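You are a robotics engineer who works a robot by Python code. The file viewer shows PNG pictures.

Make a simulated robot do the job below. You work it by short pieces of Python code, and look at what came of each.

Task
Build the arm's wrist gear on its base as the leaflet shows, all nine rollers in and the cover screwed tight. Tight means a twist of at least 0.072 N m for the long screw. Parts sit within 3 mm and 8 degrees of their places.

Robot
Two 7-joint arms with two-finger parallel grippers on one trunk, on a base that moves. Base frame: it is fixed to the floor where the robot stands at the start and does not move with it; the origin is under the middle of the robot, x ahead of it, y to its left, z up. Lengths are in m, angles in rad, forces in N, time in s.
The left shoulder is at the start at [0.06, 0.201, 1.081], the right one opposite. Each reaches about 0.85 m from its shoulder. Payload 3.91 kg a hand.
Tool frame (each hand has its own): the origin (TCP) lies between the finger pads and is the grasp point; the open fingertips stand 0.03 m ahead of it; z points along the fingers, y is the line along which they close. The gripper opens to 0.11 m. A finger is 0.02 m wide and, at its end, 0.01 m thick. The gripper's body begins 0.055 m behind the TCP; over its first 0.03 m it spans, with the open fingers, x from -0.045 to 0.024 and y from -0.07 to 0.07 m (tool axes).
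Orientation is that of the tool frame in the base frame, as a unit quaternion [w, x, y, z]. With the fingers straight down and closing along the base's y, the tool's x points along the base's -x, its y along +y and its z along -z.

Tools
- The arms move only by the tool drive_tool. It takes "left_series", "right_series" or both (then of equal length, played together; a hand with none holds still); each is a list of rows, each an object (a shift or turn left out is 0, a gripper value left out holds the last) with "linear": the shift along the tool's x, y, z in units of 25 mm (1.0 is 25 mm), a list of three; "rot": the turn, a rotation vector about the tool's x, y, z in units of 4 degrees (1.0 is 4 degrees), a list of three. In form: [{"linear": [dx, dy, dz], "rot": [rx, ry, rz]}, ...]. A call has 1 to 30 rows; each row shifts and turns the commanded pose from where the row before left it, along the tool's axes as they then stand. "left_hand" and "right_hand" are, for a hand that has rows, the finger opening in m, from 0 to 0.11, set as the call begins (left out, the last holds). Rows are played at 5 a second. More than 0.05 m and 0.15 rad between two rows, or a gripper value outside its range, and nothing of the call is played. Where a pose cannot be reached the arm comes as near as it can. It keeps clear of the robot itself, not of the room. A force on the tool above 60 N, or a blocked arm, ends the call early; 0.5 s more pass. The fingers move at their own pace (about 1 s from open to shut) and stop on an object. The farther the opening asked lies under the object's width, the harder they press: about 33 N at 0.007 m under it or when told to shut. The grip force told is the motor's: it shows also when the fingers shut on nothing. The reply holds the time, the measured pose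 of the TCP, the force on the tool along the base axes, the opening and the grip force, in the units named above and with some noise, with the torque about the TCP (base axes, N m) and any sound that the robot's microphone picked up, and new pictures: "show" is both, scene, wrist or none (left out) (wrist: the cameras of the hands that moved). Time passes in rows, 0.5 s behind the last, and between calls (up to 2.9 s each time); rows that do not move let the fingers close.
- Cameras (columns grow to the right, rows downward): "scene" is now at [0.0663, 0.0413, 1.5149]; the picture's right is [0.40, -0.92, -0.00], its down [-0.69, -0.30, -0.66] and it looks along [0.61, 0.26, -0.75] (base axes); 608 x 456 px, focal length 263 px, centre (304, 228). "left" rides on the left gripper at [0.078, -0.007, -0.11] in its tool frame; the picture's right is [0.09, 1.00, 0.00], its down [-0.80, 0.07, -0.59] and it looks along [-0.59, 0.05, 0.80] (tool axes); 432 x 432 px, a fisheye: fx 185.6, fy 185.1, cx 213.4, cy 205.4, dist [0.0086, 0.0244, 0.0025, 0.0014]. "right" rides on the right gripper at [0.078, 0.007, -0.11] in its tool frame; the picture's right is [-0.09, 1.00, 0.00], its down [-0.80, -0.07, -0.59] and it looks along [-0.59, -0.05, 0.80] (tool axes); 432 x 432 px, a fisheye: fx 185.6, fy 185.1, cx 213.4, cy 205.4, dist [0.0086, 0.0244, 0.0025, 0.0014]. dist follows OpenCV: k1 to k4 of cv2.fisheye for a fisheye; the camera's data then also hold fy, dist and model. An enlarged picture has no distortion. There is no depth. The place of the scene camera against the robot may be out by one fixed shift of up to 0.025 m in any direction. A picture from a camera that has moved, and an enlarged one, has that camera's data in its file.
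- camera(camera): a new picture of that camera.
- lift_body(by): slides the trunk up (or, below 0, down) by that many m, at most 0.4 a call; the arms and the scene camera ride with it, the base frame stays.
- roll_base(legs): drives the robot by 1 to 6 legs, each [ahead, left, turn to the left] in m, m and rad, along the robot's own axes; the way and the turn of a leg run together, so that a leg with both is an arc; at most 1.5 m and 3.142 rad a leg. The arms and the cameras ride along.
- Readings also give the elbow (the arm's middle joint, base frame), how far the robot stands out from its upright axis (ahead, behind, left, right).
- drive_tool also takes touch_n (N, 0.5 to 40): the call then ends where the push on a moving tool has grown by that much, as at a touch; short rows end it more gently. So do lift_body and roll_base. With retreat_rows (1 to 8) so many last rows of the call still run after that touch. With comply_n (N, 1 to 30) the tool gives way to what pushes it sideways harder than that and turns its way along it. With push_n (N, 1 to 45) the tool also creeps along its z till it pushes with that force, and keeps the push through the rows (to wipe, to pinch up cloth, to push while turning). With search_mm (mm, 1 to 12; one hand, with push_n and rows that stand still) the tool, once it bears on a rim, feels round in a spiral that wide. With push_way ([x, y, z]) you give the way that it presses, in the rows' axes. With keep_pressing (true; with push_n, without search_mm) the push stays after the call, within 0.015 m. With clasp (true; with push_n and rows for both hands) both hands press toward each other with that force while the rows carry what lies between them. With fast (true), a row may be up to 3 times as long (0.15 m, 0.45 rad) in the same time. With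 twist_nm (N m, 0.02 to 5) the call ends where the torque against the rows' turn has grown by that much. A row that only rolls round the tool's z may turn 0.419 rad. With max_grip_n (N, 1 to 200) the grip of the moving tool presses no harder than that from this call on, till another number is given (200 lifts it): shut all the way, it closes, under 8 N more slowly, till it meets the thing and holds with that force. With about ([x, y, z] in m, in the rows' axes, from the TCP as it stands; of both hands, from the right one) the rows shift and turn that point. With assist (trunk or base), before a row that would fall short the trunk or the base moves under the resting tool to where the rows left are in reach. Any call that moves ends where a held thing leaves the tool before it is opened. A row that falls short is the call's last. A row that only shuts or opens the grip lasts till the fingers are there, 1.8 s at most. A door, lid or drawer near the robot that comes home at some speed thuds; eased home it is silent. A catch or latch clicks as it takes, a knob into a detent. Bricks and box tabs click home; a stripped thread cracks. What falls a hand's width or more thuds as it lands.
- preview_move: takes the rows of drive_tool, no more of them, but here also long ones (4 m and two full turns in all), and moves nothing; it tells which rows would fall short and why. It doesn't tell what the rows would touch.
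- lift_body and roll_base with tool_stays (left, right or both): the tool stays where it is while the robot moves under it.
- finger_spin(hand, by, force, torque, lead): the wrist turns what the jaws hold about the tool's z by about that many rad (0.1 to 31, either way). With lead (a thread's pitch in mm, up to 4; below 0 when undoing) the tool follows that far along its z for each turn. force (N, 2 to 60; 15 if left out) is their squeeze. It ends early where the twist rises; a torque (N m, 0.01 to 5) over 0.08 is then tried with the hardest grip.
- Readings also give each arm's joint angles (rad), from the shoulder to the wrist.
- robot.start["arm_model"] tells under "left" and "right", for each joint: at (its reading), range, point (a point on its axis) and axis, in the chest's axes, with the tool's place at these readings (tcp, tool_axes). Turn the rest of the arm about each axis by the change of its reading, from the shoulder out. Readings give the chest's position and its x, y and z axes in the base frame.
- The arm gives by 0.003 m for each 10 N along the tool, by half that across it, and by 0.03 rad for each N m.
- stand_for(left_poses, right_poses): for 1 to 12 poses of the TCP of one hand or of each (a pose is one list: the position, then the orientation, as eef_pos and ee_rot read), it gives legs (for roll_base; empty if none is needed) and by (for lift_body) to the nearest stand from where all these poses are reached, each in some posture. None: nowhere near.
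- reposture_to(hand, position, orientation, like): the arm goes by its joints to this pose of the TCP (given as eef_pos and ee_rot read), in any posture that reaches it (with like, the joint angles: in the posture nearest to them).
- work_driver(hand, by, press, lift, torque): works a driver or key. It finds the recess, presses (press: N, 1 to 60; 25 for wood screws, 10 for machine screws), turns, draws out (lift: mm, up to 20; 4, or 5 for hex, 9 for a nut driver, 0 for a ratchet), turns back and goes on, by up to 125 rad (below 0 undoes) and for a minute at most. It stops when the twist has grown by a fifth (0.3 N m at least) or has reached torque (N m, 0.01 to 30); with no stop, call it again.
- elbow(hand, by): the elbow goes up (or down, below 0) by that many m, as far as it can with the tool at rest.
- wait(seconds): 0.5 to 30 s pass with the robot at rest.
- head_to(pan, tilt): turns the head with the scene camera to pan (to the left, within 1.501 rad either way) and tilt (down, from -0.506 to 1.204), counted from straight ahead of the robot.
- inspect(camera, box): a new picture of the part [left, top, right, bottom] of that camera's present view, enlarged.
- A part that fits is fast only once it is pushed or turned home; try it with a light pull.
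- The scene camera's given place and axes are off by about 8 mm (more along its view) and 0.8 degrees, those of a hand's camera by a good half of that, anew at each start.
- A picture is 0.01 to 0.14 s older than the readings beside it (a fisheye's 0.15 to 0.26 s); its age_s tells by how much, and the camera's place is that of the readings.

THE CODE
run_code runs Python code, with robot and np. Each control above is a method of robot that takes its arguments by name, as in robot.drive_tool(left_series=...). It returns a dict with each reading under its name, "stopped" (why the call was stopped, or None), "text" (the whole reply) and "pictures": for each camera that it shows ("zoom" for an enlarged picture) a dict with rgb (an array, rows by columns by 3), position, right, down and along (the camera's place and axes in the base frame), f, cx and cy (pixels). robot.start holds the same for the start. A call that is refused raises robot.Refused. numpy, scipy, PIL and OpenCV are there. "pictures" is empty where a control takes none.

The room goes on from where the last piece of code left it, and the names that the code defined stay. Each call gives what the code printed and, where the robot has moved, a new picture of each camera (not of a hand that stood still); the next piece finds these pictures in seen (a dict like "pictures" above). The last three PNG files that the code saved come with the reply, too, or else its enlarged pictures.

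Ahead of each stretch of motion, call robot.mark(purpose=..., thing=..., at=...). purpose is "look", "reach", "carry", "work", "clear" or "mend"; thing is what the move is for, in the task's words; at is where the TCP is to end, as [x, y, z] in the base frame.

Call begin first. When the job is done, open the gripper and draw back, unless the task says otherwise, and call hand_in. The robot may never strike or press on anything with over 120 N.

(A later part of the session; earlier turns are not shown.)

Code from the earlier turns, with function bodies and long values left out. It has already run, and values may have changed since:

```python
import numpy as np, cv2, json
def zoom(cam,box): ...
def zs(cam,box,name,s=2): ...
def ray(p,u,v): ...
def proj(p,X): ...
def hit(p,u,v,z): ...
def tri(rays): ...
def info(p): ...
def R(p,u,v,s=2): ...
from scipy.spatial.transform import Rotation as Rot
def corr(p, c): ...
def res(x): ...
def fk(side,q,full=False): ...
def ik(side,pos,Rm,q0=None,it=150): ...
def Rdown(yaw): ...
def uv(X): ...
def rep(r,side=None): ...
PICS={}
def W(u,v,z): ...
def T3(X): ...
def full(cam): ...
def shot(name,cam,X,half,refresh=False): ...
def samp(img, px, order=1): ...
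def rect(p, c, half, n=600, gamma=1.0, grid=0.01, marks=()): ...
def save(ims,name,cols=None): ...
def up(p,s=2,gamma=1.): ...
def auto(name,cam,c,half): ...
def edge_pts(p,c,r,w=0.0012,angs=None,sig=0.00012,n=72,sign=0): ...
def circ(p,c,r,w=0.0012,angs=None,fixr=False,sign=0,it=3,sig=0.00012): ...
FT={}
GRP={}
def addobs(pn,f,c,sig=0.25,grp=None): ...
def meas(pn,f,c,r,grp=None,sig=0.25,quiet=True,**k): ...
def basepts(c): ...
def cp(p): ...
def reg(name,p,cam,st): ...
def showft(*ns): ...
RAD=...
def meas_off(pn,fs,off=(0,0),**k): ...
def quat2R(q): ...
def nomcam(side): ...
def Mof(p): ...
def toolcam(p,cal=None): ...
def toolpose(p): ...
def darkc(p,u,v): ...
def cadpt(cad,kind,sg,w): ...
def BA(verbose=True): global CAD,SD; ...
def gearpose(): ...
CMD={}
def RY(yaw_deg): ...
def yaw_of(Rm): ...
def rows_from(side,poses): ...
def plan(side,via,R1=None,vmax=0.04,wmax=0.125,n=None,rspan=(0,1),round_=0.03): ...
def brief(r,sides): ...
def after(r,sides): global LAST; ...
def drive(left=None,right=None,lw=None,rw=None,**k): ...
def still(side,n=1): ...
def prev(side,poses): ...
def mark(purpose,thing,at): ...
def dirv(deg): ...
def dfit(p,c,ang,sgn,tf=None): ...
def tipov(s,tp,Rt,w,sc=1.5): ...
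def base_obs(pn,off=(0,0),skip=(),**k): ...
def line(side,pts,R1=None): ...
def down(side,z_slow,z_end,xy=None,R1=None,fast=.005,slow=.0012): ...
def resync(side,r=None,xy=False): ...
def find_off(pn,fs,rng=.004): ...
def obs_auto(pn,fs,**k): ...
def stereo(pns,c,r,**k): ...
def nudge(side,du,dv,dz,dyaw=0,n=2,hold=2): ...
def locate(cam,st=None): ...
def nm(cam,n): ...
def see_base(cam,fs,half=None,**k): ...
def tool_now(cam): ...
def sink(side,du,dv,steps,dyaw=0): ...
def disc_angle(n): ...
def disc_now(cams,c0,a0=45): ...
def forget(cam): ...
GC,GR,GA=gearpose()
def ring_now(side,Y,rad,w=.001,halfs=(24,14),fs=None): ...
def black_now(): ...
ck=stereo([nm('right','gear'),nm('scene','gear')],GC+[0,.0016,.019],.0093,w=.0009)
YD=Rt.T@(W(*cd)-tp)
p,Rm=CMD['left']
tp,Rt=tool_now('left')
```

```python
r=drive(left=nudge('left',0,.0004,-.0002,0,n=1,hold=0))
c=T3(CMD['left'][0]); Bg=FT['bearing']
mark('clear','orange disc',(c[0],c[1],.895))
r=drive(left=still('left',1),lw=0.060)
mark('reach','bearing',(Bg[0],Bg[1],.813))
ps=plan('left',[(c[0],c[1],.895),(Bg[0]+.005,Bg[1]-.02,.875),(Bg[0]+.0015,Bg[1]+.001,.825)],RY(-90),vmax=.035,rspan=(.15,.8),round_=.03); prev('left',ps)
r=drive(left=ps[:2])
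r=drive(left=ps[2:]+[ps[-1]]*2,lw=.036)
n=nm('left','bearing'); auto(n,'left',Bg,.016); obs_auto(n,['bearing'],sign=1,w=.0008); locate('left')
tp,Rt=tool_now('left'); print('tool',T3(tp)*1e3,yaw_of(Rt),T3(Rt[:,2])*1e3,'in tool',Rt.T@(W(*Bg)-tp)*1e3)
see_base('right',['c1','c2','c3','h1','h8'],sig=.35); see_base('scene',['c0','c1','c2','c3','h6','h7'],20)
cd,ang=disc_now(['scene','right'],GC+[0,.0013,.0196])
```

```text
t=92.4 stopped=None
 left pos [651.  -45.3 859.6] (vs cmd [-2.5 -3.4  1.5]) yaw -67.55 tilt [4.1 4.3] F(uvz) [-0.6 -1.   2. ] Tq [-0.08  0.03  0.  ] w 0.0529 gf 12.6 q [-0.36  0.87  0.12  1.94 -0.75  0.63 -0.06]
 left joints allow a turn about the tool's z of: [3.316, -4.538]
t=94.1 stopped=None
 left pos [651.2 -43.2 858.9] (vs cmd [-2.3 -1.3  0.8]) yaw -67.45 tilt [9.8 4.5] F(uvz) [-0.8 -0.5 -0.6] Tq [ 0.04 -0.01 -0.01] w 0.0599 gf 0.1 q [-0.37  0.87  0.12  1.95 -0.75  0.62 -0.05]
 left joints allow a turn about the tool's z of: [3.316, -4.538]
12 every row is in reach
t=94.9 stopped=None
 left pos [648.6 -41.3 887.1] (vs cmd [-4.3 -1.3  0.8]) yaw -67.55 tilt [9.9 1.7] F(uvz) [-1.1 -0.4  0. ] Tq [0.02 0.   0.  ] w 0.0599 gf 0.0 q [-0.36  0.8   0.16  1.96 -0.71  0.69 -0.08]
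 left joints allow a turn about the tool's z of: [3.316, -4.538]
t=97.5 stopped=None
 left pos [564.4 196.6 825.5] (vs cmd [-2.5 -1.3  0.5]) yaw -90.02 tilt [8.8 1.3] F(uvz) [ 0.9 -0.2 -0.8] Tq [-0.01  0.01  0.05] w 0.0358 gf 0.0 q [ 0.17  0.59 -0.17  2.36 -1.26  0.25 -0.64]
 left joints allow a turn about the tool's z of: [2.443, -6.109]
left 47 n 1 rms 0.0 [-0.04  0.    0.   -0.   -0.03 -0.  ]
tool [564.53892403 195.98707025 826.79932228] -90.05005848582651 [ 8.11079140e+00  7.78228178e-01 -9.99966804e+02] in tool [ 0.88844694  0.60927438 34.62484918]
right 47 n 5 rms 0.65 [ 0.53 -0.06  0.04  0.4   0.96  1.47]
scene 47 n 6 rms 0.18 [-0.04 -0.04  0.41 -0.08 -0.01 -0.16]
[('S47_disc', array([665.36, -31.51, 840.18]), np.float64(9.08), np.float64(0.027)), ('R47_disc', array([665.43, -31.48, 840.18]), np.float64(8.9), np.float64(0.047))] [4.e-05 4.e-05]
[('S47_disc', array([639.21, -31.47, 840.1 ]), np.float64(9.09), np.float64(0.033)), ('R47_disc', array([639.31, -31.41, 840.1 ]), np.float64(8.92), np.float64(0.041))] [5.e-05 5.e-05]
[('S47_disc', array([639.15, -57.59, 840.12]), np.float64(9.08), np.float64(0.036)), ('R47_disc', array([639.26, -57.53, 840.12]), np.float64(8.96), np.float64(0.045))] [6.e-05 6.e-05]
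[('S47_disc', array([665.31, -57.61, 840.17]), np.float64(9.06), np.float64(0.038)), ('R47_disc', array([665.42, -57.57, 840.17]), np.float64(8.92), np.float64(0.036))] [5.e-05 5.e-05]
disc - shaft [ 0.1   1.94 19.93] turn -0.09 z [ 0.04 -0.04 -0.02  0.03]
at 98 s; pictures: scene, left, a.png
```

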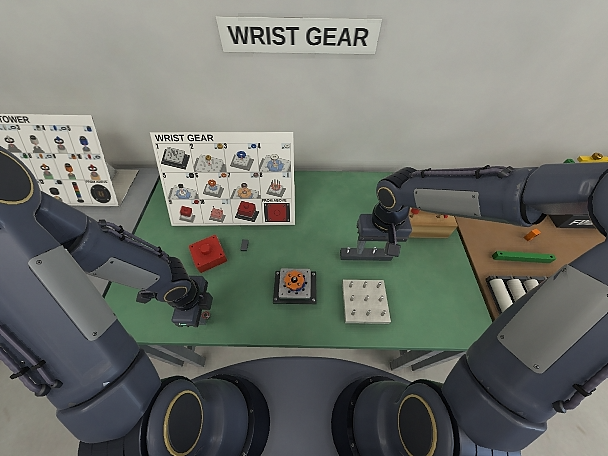

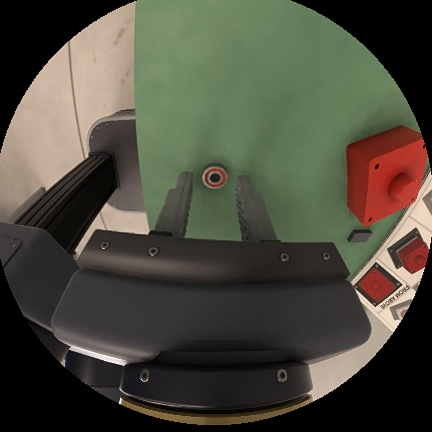

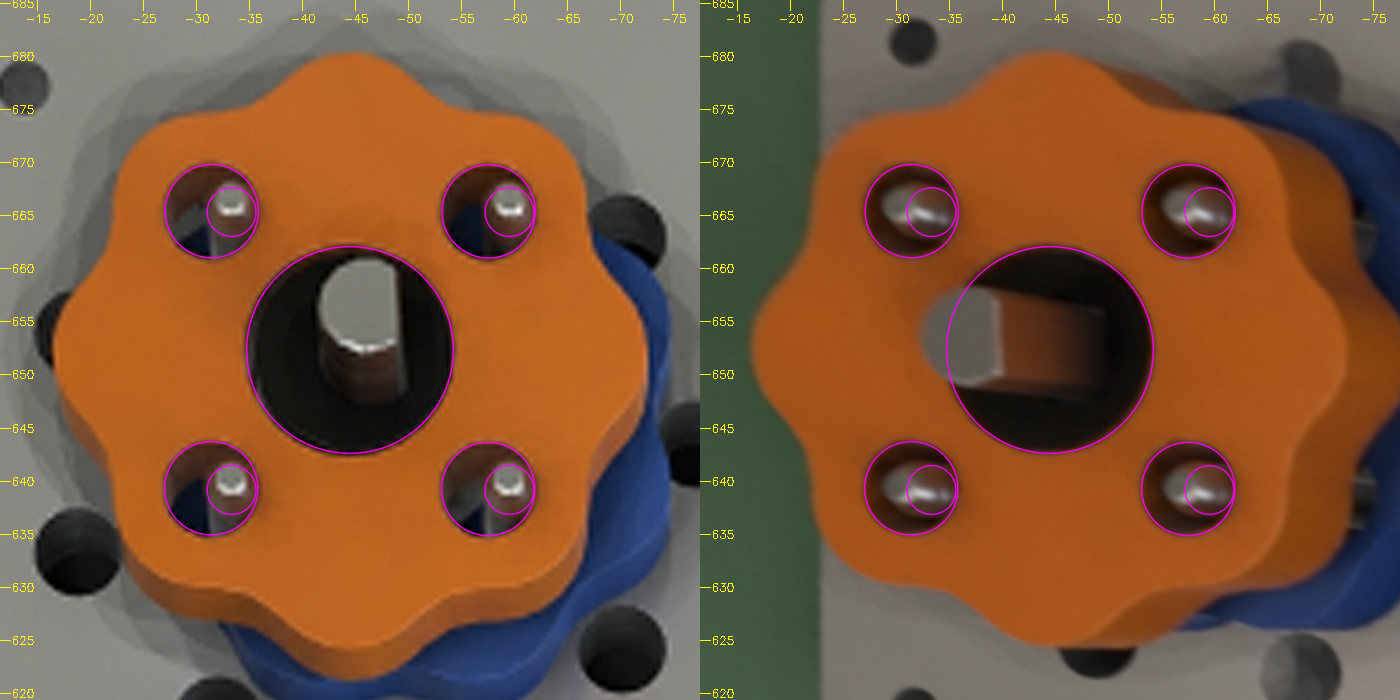

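```python
def untilt(side,tu,tv):
    """tell the planner that the tool's z now leans by (tu,tv) mrad"""
    p,Rm=CMD[side]; z=W(tu*1e-3,tv*1e-3,-1); z/=np.linalg.norm(z); ax=np.cross([0,0,-1.],z); CMD[side]=(p,Rot.from_rotvec(ax).as_matrix()@Rm)
untilt('left',7,0.8)
c=T3(CMD['left'][0]); d=Bg-T3(tp)
r=drive(left=plan('left',[(c[0]+d[0]*.7,c[1]+d[1]*.5,c[2]+d[2]+.0208)],RY(-90),vmax=.006))
r=drive(left=still('left',1),lw=0.0,max_grip_n=15)
assert 0.018<r['left_grip_width']<0.024
c=T3(CMD['left'][0]); tx=GC[:2]+[.002,.0013]
mark('carry','bearing',(tx[0],tx[1],.868))
ps=plan('left',[(c[0],c[1],.88),(tx[0]-.012,tx[1]+.035,.90),(tx[0],tx[1],.90),(tx[0],tx[1],.8795)],RY(-90),vmax=.035,round_=.035); prev('left',ps)
r=drive(left=ps+[ps[-1]]*2)
LH=['c0','c3','h4','h5','h3','h6']; RH=['c1','c2','c3','h1','h8']
cc,a,b_=ring_now('left',[0,0,.0208],.00485,w=.0009)
tp,Rt=tool_now('left'); print(T3(Rt[:,2])*1e3)
save([rect(PICS[n],cc,.016,700,marks=[(*cc[:2],.00485),(*cc[:2],.0112),(*GC[:2],.0043)],grid=.005) for n in(a,b_)],'a.png')
```

```text
t=98.4 stopped=None
 left pos [565.8 198.4 813.4] (vs cmd [-1.8  0.   2.2]) yaw -89.86 tilt [-1.2  1.6] F(uvz) [ 0.2 -0.2 -0.3] Tq [ 0.03 -0.01  0.02] w 0.0358 gf 0.0 q [ 0.14  0.65 -0.21  2.34 -1.32  0.21 -0.57]
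 left joints allow a turn about the tool's z of: [2.443, -6.109]
t=100.2 stopped=None
 left pos [566.5 197.2 812.6] (vs cmd [-1.  -1.2  1.4]) yaw -90.02 tilt [-2.3  3.3] F(uvz) [0.1 0.3 0.1] Tq [ 0.02 -0.02  0.  ] w 0.0222 gf 13.0 q [ 0.14  0.65 -0.21  2.34 -1.32  0.21 -0.57]
 left joints allow a turn about the tool's z of: [2.443, -6.109]
13 every row is in reach
t=103.3 stopped=None
 left pos [652.5 -47.  879.6] (vs cmd [-1.7 -1.8  0.1]) yaw -90.02 tilt [-2.8  0.5] F(uvz) [ 0.1  0.3 -0.8] Tq [0.03 0.01 0.  ] w 0.0222 gf 12.9 q [-0.31  0.83  0.23  1.93 -0.77  0.72 -0.43]
 left joints allow a turn about the tool's z of: [2.793, -5.061]
left 50 n 6 rms 0.23 [ 2.54 -0.69 -1.29  0.82  1.32 -0.34]
right 50 n 5 rms 0.61 [ 0.01 -0.56  0.14  0.54  0.85  0.04]
[('L50_w', array([653.17, -47.12, 860.34]), np.float64(9.75), np.float64(0.014)), ('R50_w', array([653.22, -47.12, 860.34]), np.float64(9.71), np.float64(0.017))] [3.e-05 3.e-05]
tool [653.17 -47.07 880.85] -89.93 part - shaft [ 0.99 -0.65 40.12] in tool [-0.05  0.03 20.52]
[-3.72523771e-01 -3.53125084e-01 -9.99999868e+02]
at 103 s; pictures: scene, left, a.png
```

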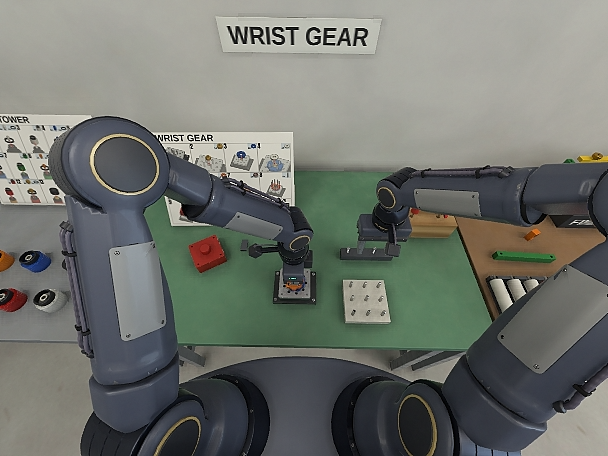

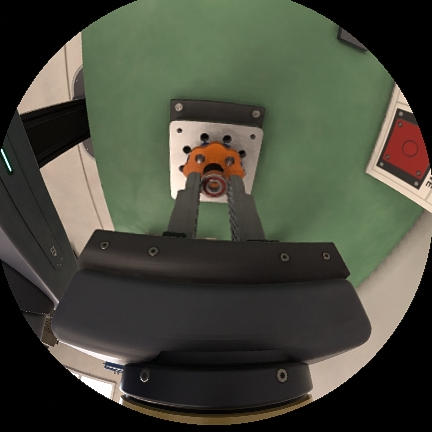

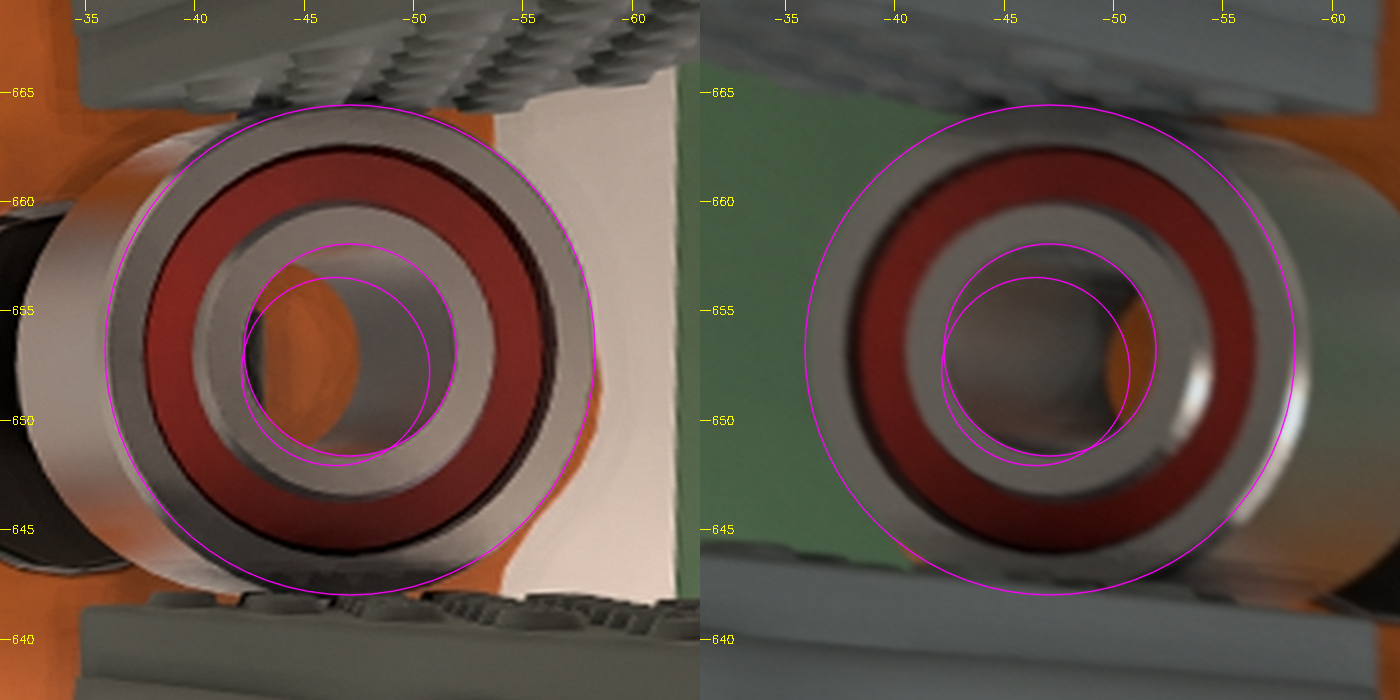

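```python
r=drive(left=nudge('left',-.0006,.00035,-.002))
cc,a,b_=ring_now('left',[0,0,.0205],.00485,w=.0009)
```

```text
t=104.2 stopped=None
 left pos [652.  -44.7 879.2] (vs cmd [-1.7  0.2  1.7]) yaw -90.02 tilt [-2.8  0.5] F(uvz) [ 0.8 -0.4 -0.2] Tq [ 0.01 -0.    0.01] w 0.0222 gf 13.1 q [-0.3   0.84  0.22  1.93 -0.78  0.72 -0.43]
 left joints allow a turn about the tool's z of: [2.793, -5.061]
left 51 n 6 rms 0.18 [ 0.72 -1.37 -0.25  0.81  0.23  0.18]
right 51 n 5 rms 0.46 [-0.14 -0.56 -0.02  0.67  0.78  0.12]
[('L51_w', array([652.56, -46.12, 858.17]), np.float64(9.74), np.float64(0.015)), ('R51_w', array([652.56, -46.12, 858.17]), np.float64(9.72), np.float64(0.018))] [0. 0.]
tool [652.61 -46.06 878.76] -90.02 part - shaft [ 0.35  0.35 37.96] in tool [-0.09 -0.   20.58]
at 104 s; pictures: scene, 366_zoom.png, 367_zoom.png, 368_zoom.png
```

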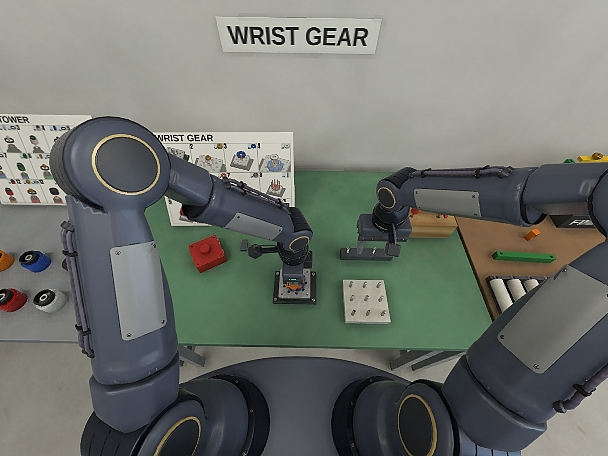

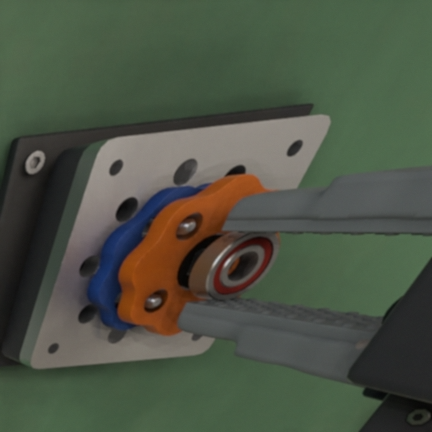

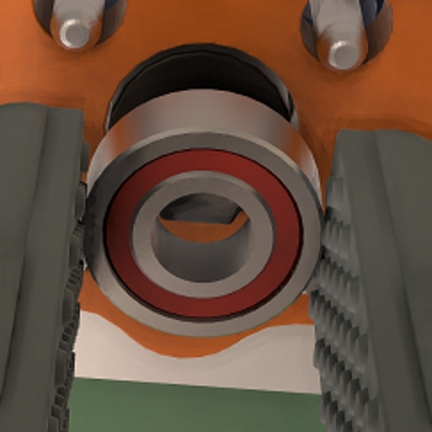

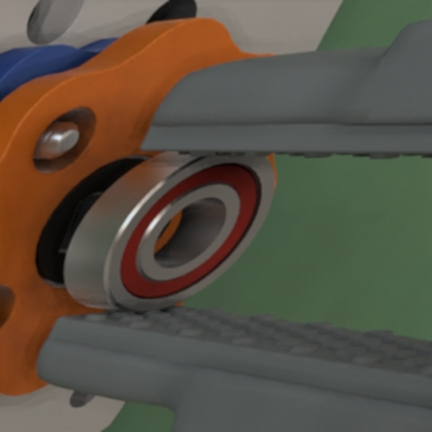

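```python
r=drive(left=sink('left',-.00035,-.00005,[(.3,1),(3,1.),(5.2,1.8),(3.6,.9)]),touch_n=3)
if r['stopped']: resync('left')
cc,a,b_=ring_now('left',[0,0,.0205],.00485,w=.0009)
save([up(PICS[a]),up(PICS[b_])],'a.png')
```

```text
t=107.0 stopped=stopped in row 11 (left hand): the force on the tool changed by as much as was asked; the commanded pose now lies on the row's line, as far along as the tool got
 left pos [652.  -45.6 868.1] (vs cmd [-1.2 -0.8  2.7]) yaw -90.02 tilt [-2.8  0.5] F(uvz) [-1.5 -0.4  1.3] Tq [0.03 0.05 0.01] w 0.0222 gf 12.6 q [-0.31  0.86  0.21  1.93 -0.79  0.69 -0.42]
 left joints allow a turn about the tool's z of: [2.793, -5.061]
 stopped in row 11 (left hand): the force on the tool changed by as much as was asked; the commanded pose now lies on the row's line, as far along as the tool got
left 52 n 6 rms 0.23 [ 0.49  0.07 -1.08  0.08  0.69 -1.75]
right 52 n 5 rms 0.51 [-0.02 -0.59 -0.01  0.54  0.72  0.12]
[('L52_w', array([652.6 , -46.11, 848.31]), np.float64(9.76), np.float64(0.035)), ('R52_w', array([652.47, -46.11, 848.31]), np.float64(10.13), np.float64(0.133))] [6.e-05 6.e-05]
tool [652.63 -46.05 868.82] -90.01 part - shaft [ 0.33  0.36 28.09] in tool [-0.05 -0.05 20.51]
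at 107 s; pictures: scene, left, a.png
```

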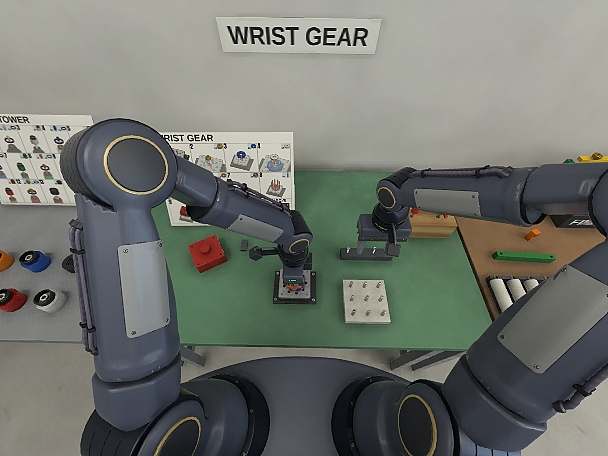

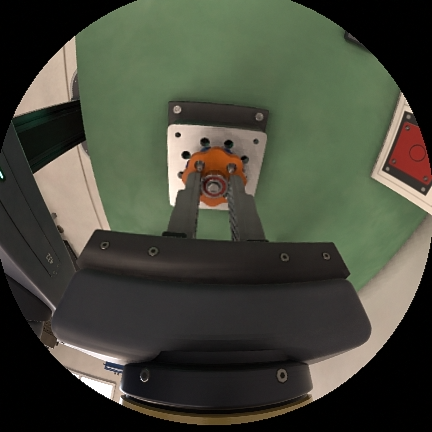

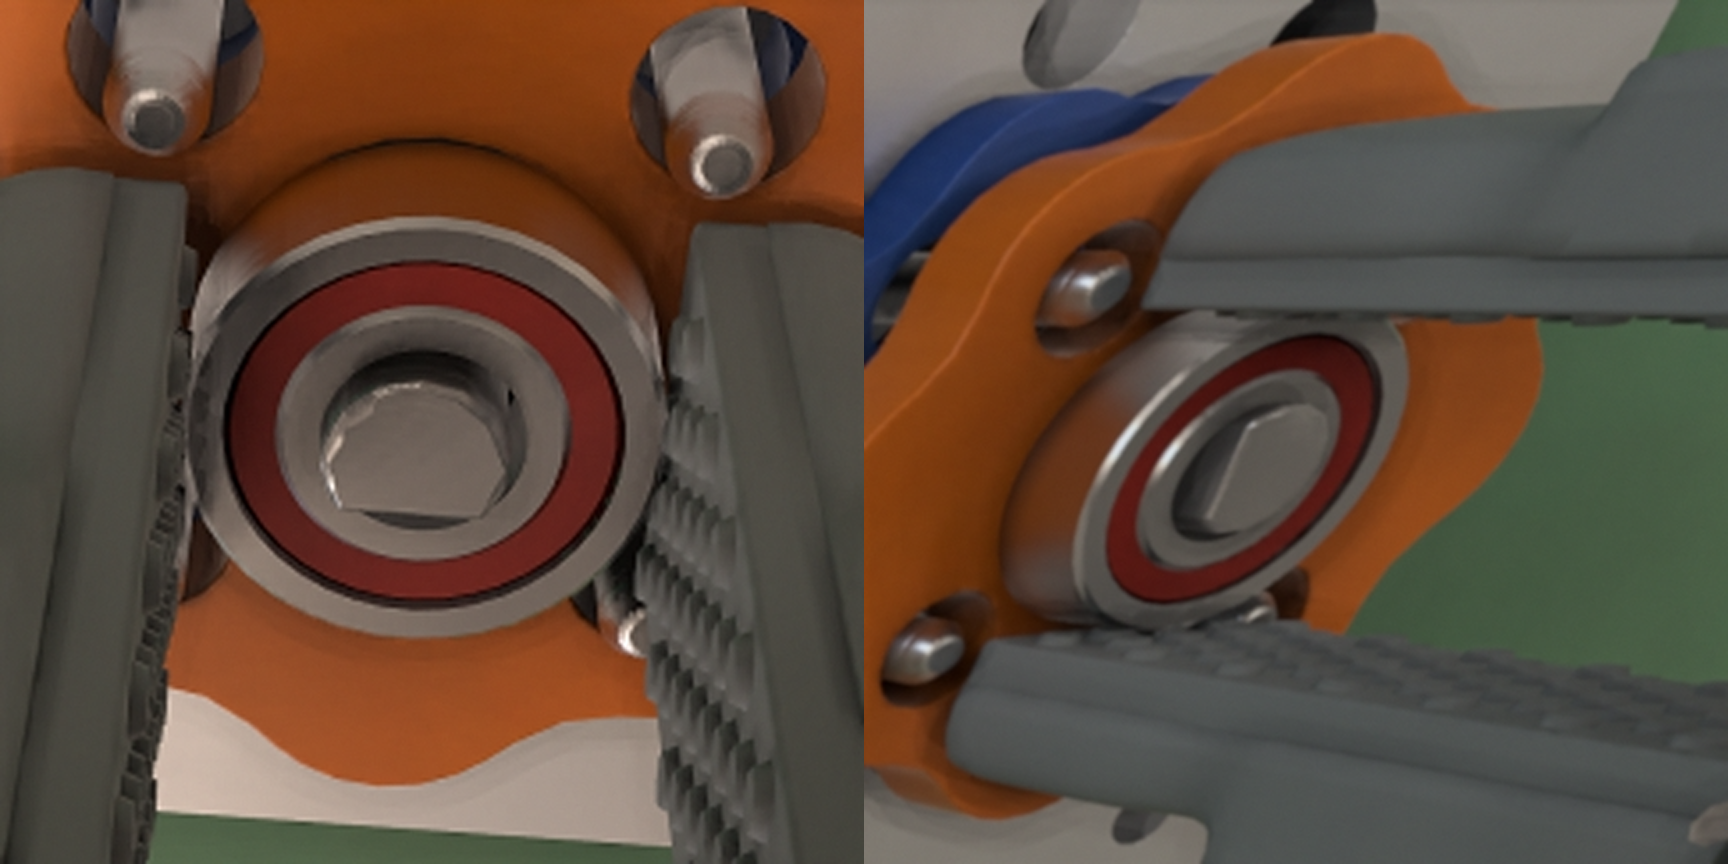

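```python
see_base('scene',['c2','c3'],20)
rc=np.array([.6132,-.2455,.829])
RP=[(i,j) for i in(-1,0,1) for j in(1,0,-1)]
pr=auto(nm('right','tray'),'right',rc,.055); ps_=auto(nm('scene','tray'),'scene',rc,.055)
ims=[]
for (i,j) in [(-1,1),(0,0),(1,-1)]:
    c=rc+[i*.04,j*.04,0]
    a=auto(nm('right','rol%d%d'%(i,j)),'right',c-[0,0,.008],.014); b=auto(nm('scene','rol%d%d'%(i,j)),'scene',c-[0,0,.008],.014)
    ims+=[rect(p,c,.014,450,grid=.005) for p in(a,b)]+[rect(p,c-[0,0,.027],.014,450,grid=.005) for p in(a,b)]
save(ims,'a.png',4)
save([up(pr),up(ps_,1.8)],'b.png')
```

```text
scene 52 n 2 rms 0.07 [-0.01  0.02  0.17  0.06 -0.07 -0.38]
at 107 s; pictures: a.png
```

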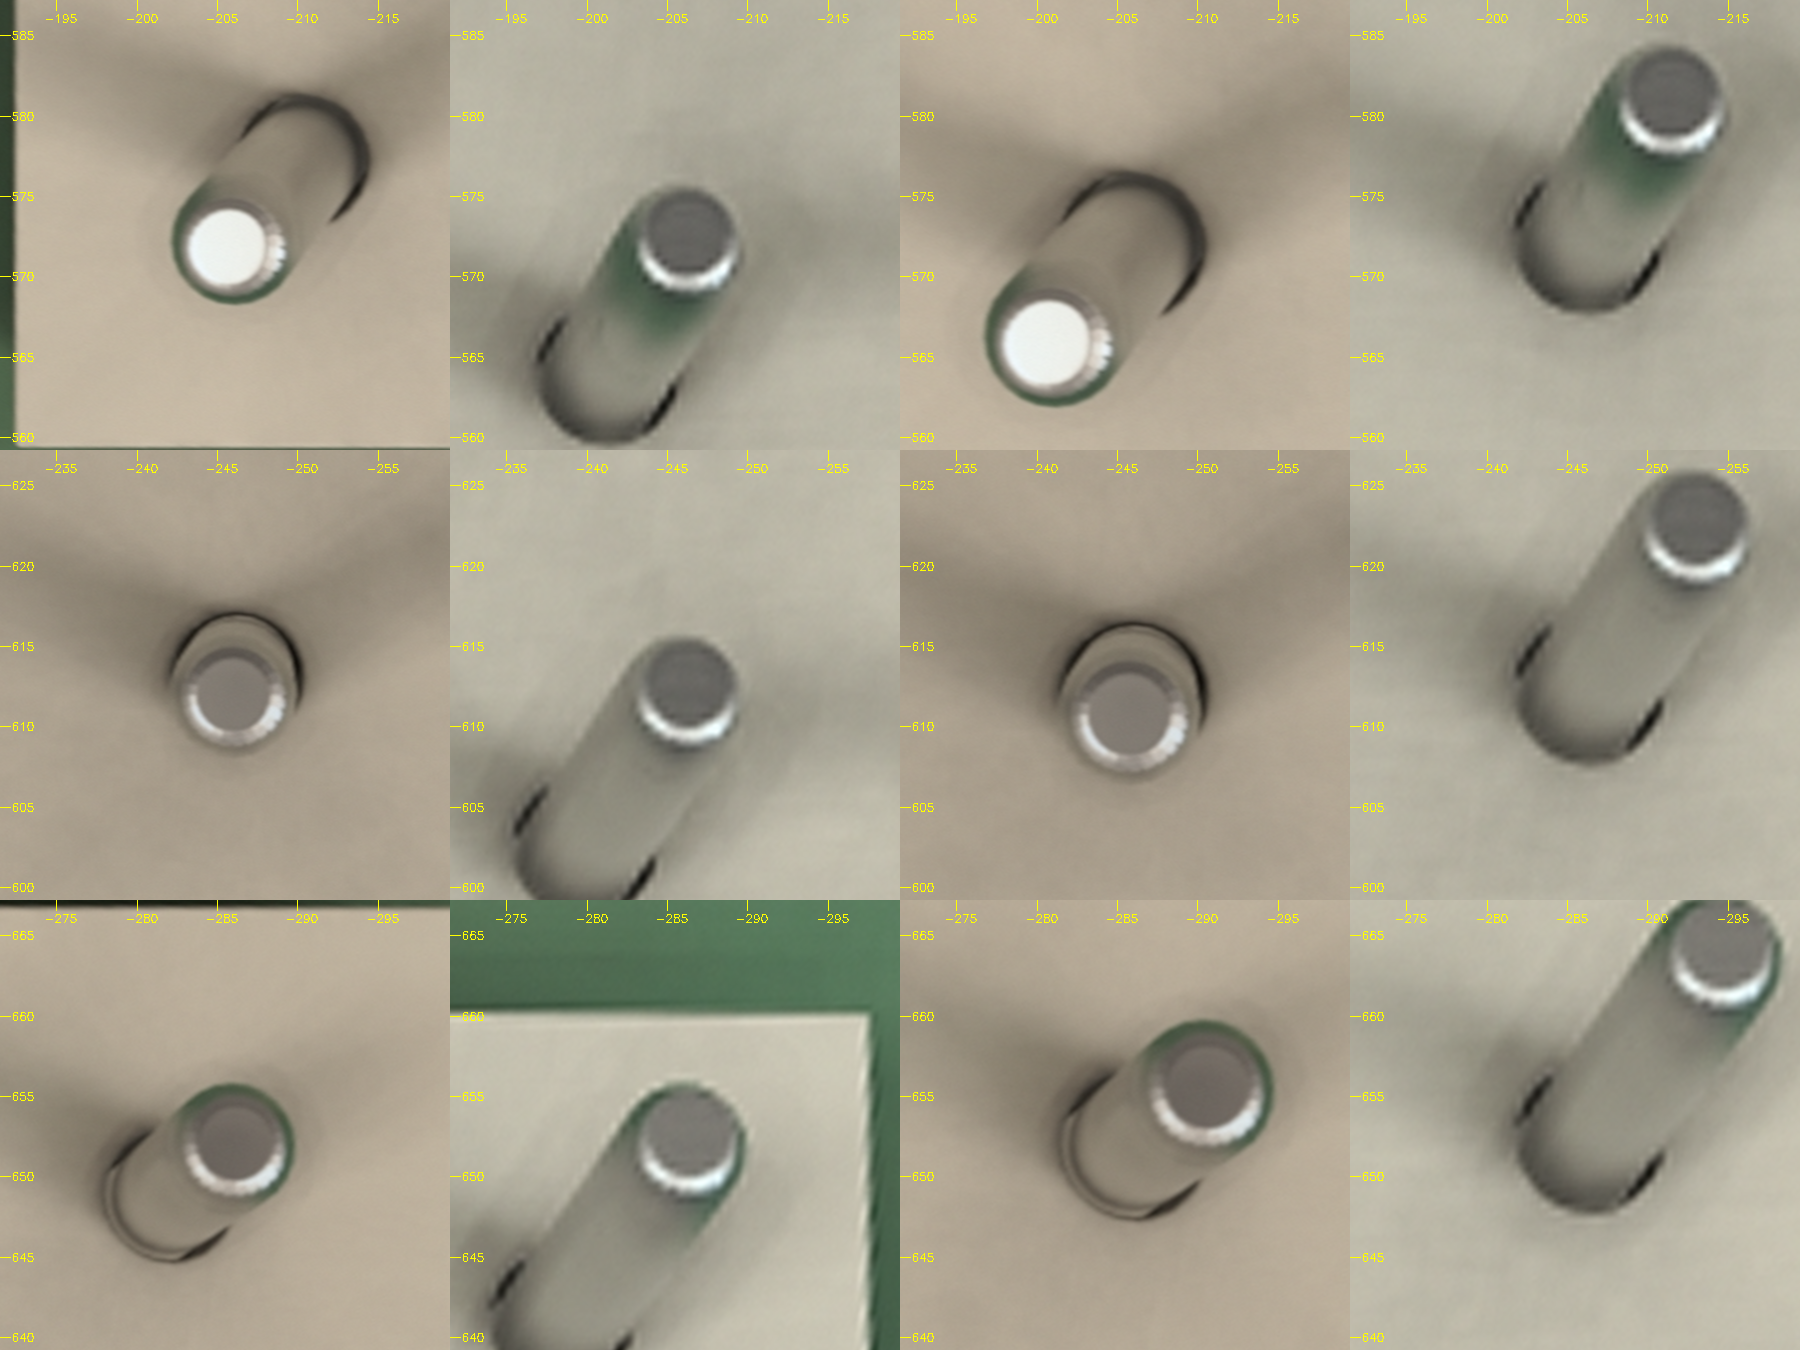

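```python
RT={}
for (i,j) in RP:
    c=np.array([.612+i*.04,-.2461+j*.04,.8295]); f='r%d%d'%(i,j); RAD[f]=.0024
    a=nm('right','rol%d%d'%(i,j)); b=nm('scene','rol%d%d'%(i,j))
    auto(a,'right',c,.012); auto(b,'scene',c,.012)
    RT[f]=stereo([a,b],c,.0024,w=.0005)
print({f:(c*1e3).round(2) for f,c in RT.items()})
save([rect(PICS[nm('right','rol%d%d'%k)],RT['r%d%d'%k],.006,250,grid=0,marks=[(*RT['r%d%d'%k][:2],.0024)]) for k in RP]+[rect(PICS[nm('scene','rol%d%d'%k)],RT['r%d%d'%k],.006,250,grid=0,marks=[(*RT['r%d%d'%k][:2],.0024)]) for k in RP],'a.png',6)
```

```text
[('R52_rol-11', array([ 572.17, -205.88,  830.81]), np.float64(4.74), np.float64(0.052)), ('S52_rol-11', array([ 572.19, -205.76,  830.81]), np.float64(5.68), np.float64(0.103))] [5.e-05 5.e-05]
[('R52_rol-10', array([ 571.71, -245.98,  831.52]), np.float64(5.88), np.float64(0.07)), ('S52_rol-10', array([ 571.85, -245.69,  831.52]), np.float64(5.41), np.float64(0.045))] [0.00016 0.00016]
[('R52_rol-1-1', array([ 571.74, -285.47,  831.8 ]), np.float64(5.87), np.float64(0.108)), ('S52_rol-1-1', array([ 571.72, -285.58,  831.8 ]), np.float64(5.64), np.float64(0.09))] [6.e-05 6.e-05]
[('R52_rol01', array([ 611.79, -206.19,  831.24]), np.float64(4.96), np.float64(0.043)), ('S52_rol01', array([ 611.99, -205.98,  831.24]), np.float64(5.41), np.float64(0.049))] [0.00015 0.00015]
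[('R52_rol00', array([ 612.02, -246.04,  830.62]), np.float64(4.51), np.float64(0.02)), ('S52_rol00', array([ 612.05, -245.99,  830.62]), np.float64(5.51), np.float64(0.053))] [3.e-05 3.e-05]
[('R52_rol0-1', array([ 611.99, -285.81,  830.87]), np.float64(4.49), np.float64(0.033)), ('S52_rol0-1', array([ 611.96, -285.92,  830.87]), np.float64(5.59), np.float64(0.086))] [6.e-05 6.e-05]
[('R52_rol11', array([ 651.92, -206.17,  830.46]), np.float64(4.53), np.float64(0.03)), ('S52_rol11', array([ 652.25, -205.88,  830.46]), np.float64(5.98), np.float64(0.13))] [0.00022 0.00022]
[('R52_rol10', array([ 651.8 , -246.07,  830.88]), np.float64(4.59), np.float64(0.026)), ('S52_rol10', array([ 651.99, -245.86,  830.88]), np.float64(5.84), np.float64(0.068))] [0.00014 0.00014]
[('R52_rol1-1', array([ 651.63, -285.69,  831.74]), np.float64(4.56), np.float64(0.031)), ('S52_rol1-1', array([ 651.7 , -285.52,  831.74]), np.float64(5.94), np.float64(0.114))] [9.e-05 9.e-05]
{'r-11': array([ 572.19, -205.82,  830.74]), 'r-10': array([ 571.78, -245.83,  831.54]), 'r-1-1': array([ 571.73, -285.52,  831.8 ]), 'r01': array([ 611.89, -206.08,  831.24]), 'r00': array([ 612.04, -246.02,  830.62]), 'r0-1': array([ 611.97, -285.86,  830.87]), 'r11': array([ 652.09, -206.02,  830.4 ]), 'r10': array([ 651.9 , -245.96,  830.88]), 'r1-1': array([ 651.67, -285.61,  831.74])}
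at 107 s; pictures: a.png
```

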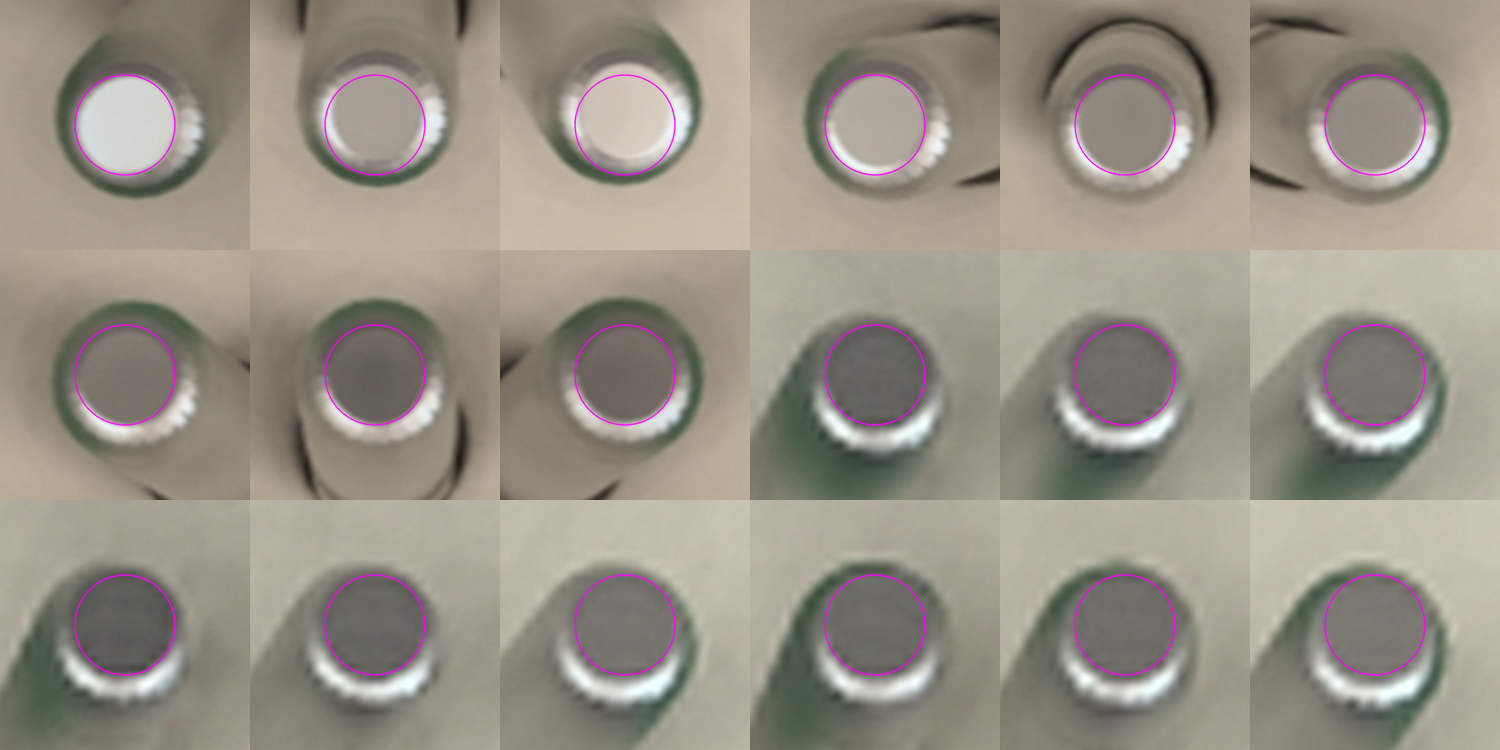

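```python
ZR=.8303
def rolpos(i,j): return np.array([.612+i*.04,-.246+j*.04,ZR])
c=T3(CMD['left'][0]); R1_=rolpos(1,1)
mark('clear','bearing',(.735,.20,.96))
r=drive(left=still('left',1),lw=0.029)
mark('reach','roller',(R1_[0],R1_[1],.848))
pl=plan('left',[(c[0],c[1],.925),(.735,.20,.96)],RY(-15),vmax=.035,rspan=(.15,1),round_=.03)
pr=plan('right',[(R1_[0]+.003,R1_[1]-.002,.89),(R1_[0]-.0005,R1_[1]+.001,.864)],RY(0),n=len(pl))
prev('right',pr);prev('left',pl)
r=drive(right=pr+[pr[-1]]*2,left=pl+[pl[-1]]*2,rw=0.018)
a=nm('right','v'); shot(a,'right',W(*R1_),30); b_=nm('left','v'); auto(b_,'left',GC+[0,0,.01],.045)
s=shot(nm('scene','gear'),'scene',W(*GC)+[0,0,.01],16)
save([up(PICS[a],1.6),up(PICS[b_],1.6),up(s,1.5)],'a.png',2)
```

```text
t=107.8 stopped=None
 left pos [651.9 -45.4 867.8] (vs cmd [-1.3 -0.5 -0.3]) yaw -90.02 tilt [-2.8  0.5] F(uvz) [ 0.7 -0.8  0.7] Tq [ 0.05 -0.02  0.04] w 0.0293 gf 0.2 q [-0.31  0.86  0.21  1.93 -0.79  0.69 -0.42]
 left joints allow a turn about the tool's z of: [2.793, -5.061]
15 every row is in reach
15 every row is in reach
t=111.9 stopped=None
 left pos [734.2 197.7 959.6] (vs cmd [-0.8 -2.3 -0.4]) yaw -15.18 tilt [ 3.8 -1.2] F(uvz) [-0.1  0.5 -0.4] Tq [-0.02  0.01  0.01] w 0.0293 gf 0.0 q [ 0.05  0.5  -0.04  1.74 -0.42  0.91 -0.09]
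 right pos [ 652.2 -205.3  863.2] (vs cmd [ 0.7 -0.3 -0.8]) yaw -0.20 tilt [2.7 3.6] F(uvz) [ 0.1  0.7 -0.4] Tq [ 0.01 -0.    0.01] w 0.0177 gf 0.1 q [-0.04  0.7   0.16  2.09 -0.87  0.6   0.96]
 left joints allow a turn about the tool's z of: [3.316, -4.189]
 right joints allow a turn about the tool's z of: [3.84, -4.189]
at 112 s; pictures: scene, right, left, a.png
```

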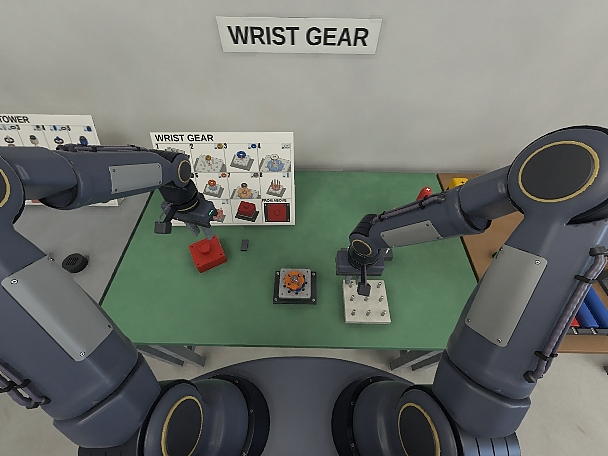

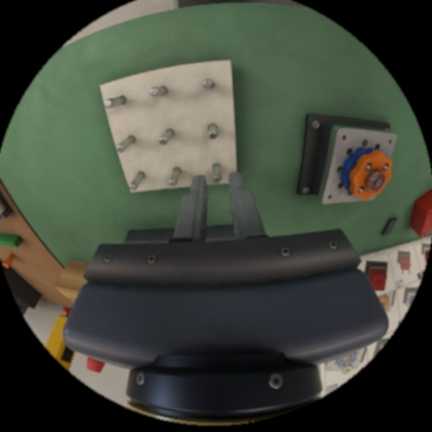

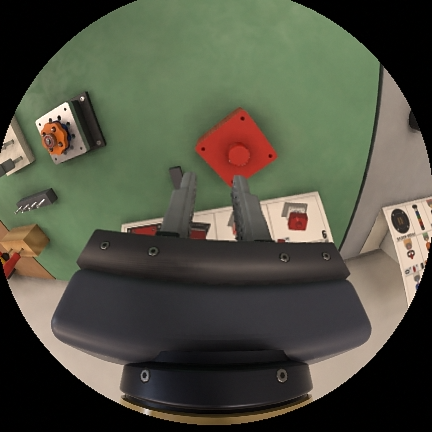

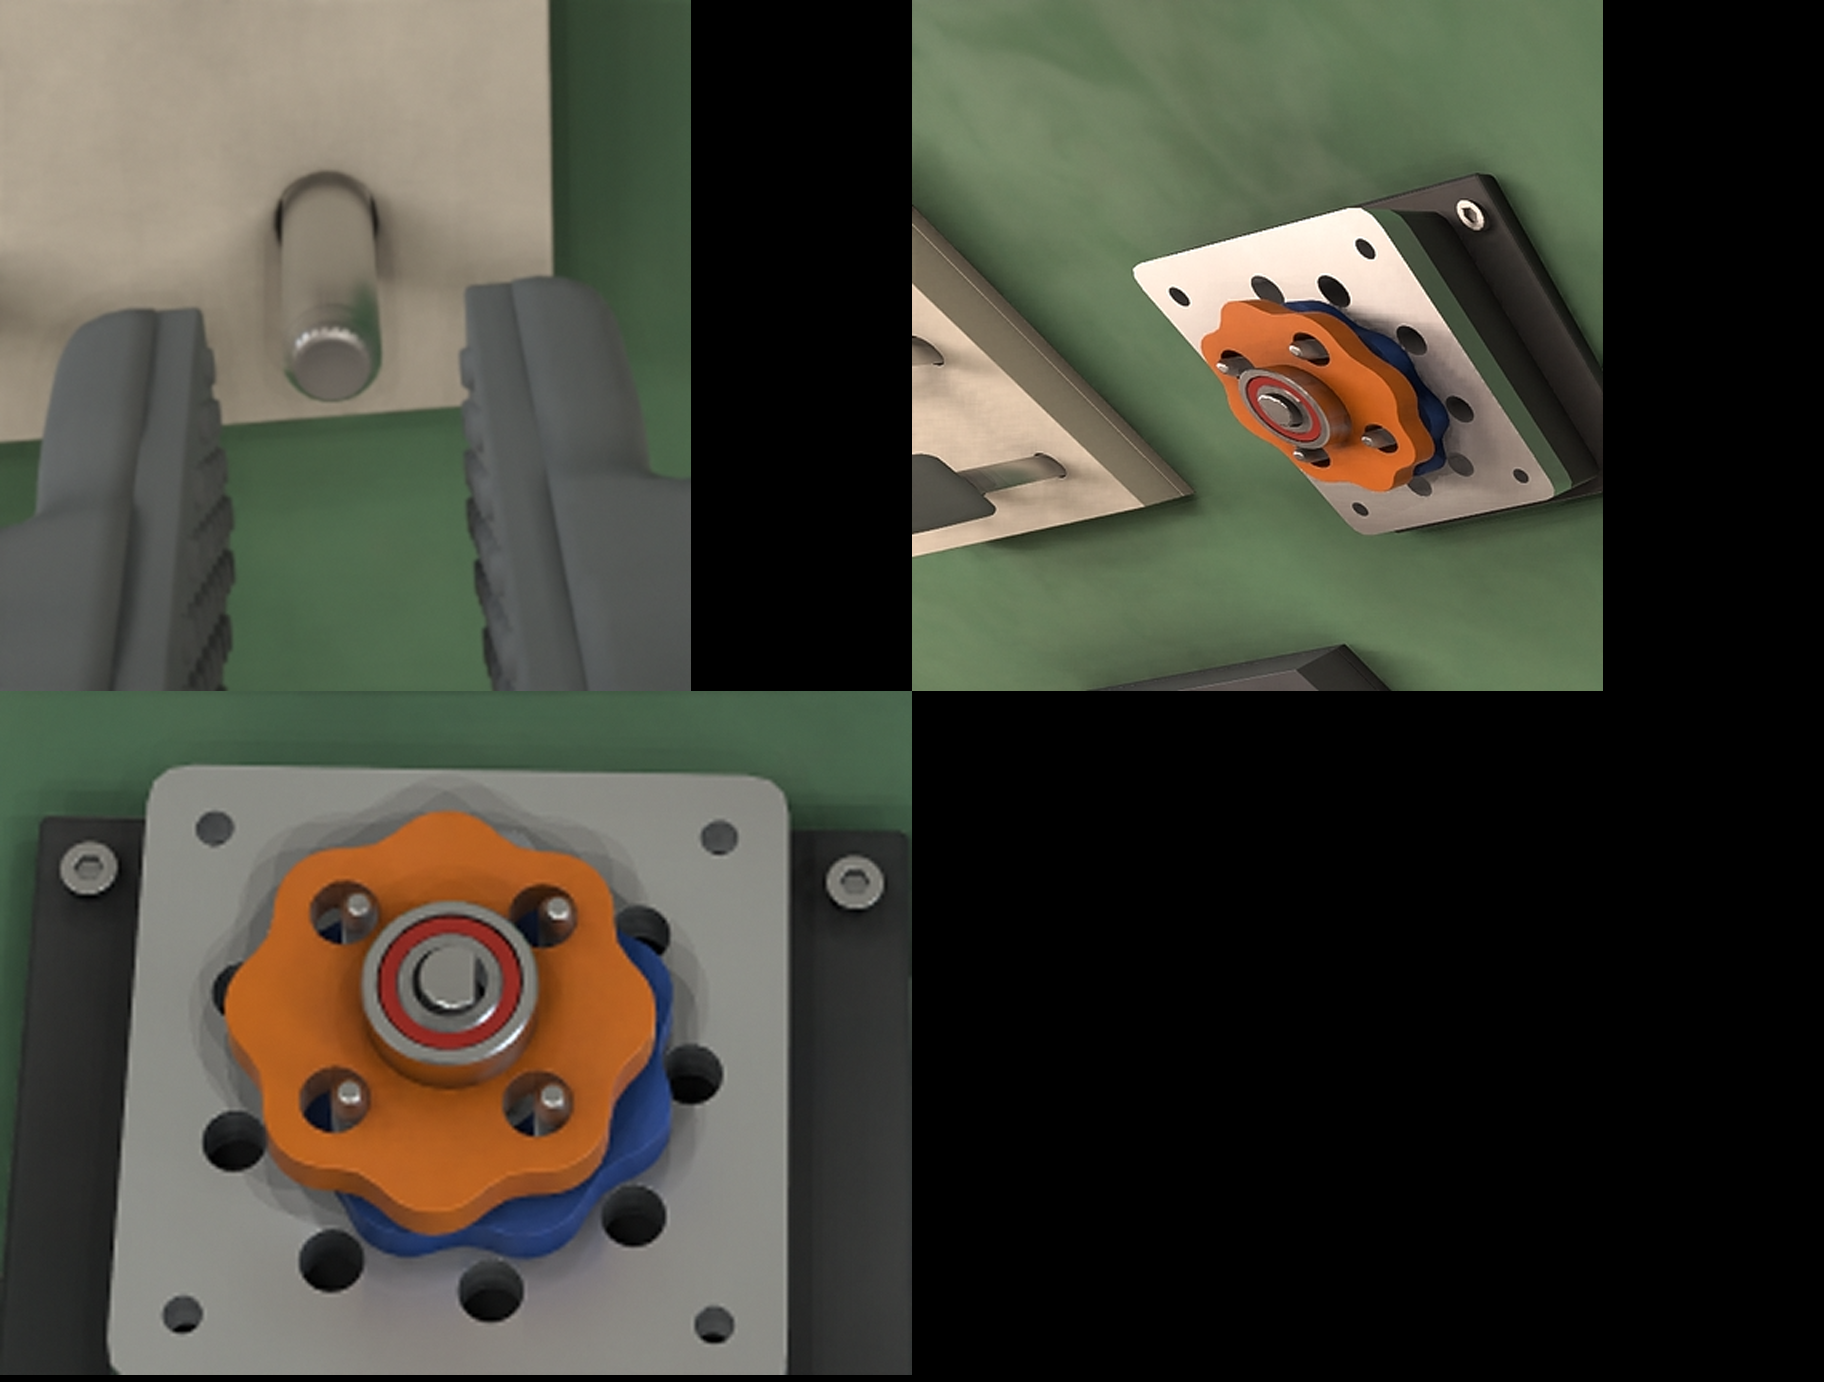

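```python
see_base('right',['c1','c2','h1','h8'],sig=.4)
for (i,j) in[(1,1),(0,1),(-1,1),(0,0),(1,0)]:
    f='r%d%d'%(i,j); FT[f]=rolpos(i,j); GRP[f]='rol'; n=nm('right',f); auto(n,'right',FT[f],.01)
    c,rr,e=circ(PICS[n],FT[f],.0023,w=.0009,sign=0); print(f,((c-FT[f])*1e3).round(2),round(rr*2e3,2),round(e,3))
tp,Rt=tool_now('right'); print('tool',T3(tp)*1e3,'cmd',T3(CMD['right'][0])*1e3,yaw_of(Rt),T3(Rt[:,2])*1e3)
save([rect(PICS[nm('right','r%d%d'%k)],rolpos(*k),.008,350,grid=.005,marks=[(*rolpos(*k)[:2],.0023)]) for k in[(1,1),(0,1),(-1,1),(0,0),(1,0)]],'a.png')
```

```text
right 54 n 4 rms 0.18 [ 0.72 -0.37 -0.28  0.64  0.48  0.04]
r11 [-0.02  0.02  0.  ] 6.27 0.179
r01 [ 0.34 -0.03  0.  ] 5.42 0.068
r-11 [0.1  0.01 0.  ] 4.61 0.046
r00 [0.29 0.13 0.  ] 5.45 0.064
r10 [0.16 0.18 0.  ] 5.78 0.121
tool [ 651.80591545 -205.47709619  863.57875956] cmd [ 651.5 -205.   864. ] -0.06212051421305659 [   4.88397866    1.74150695 -999.98655686]
at 112 s; pictures: a.png
```

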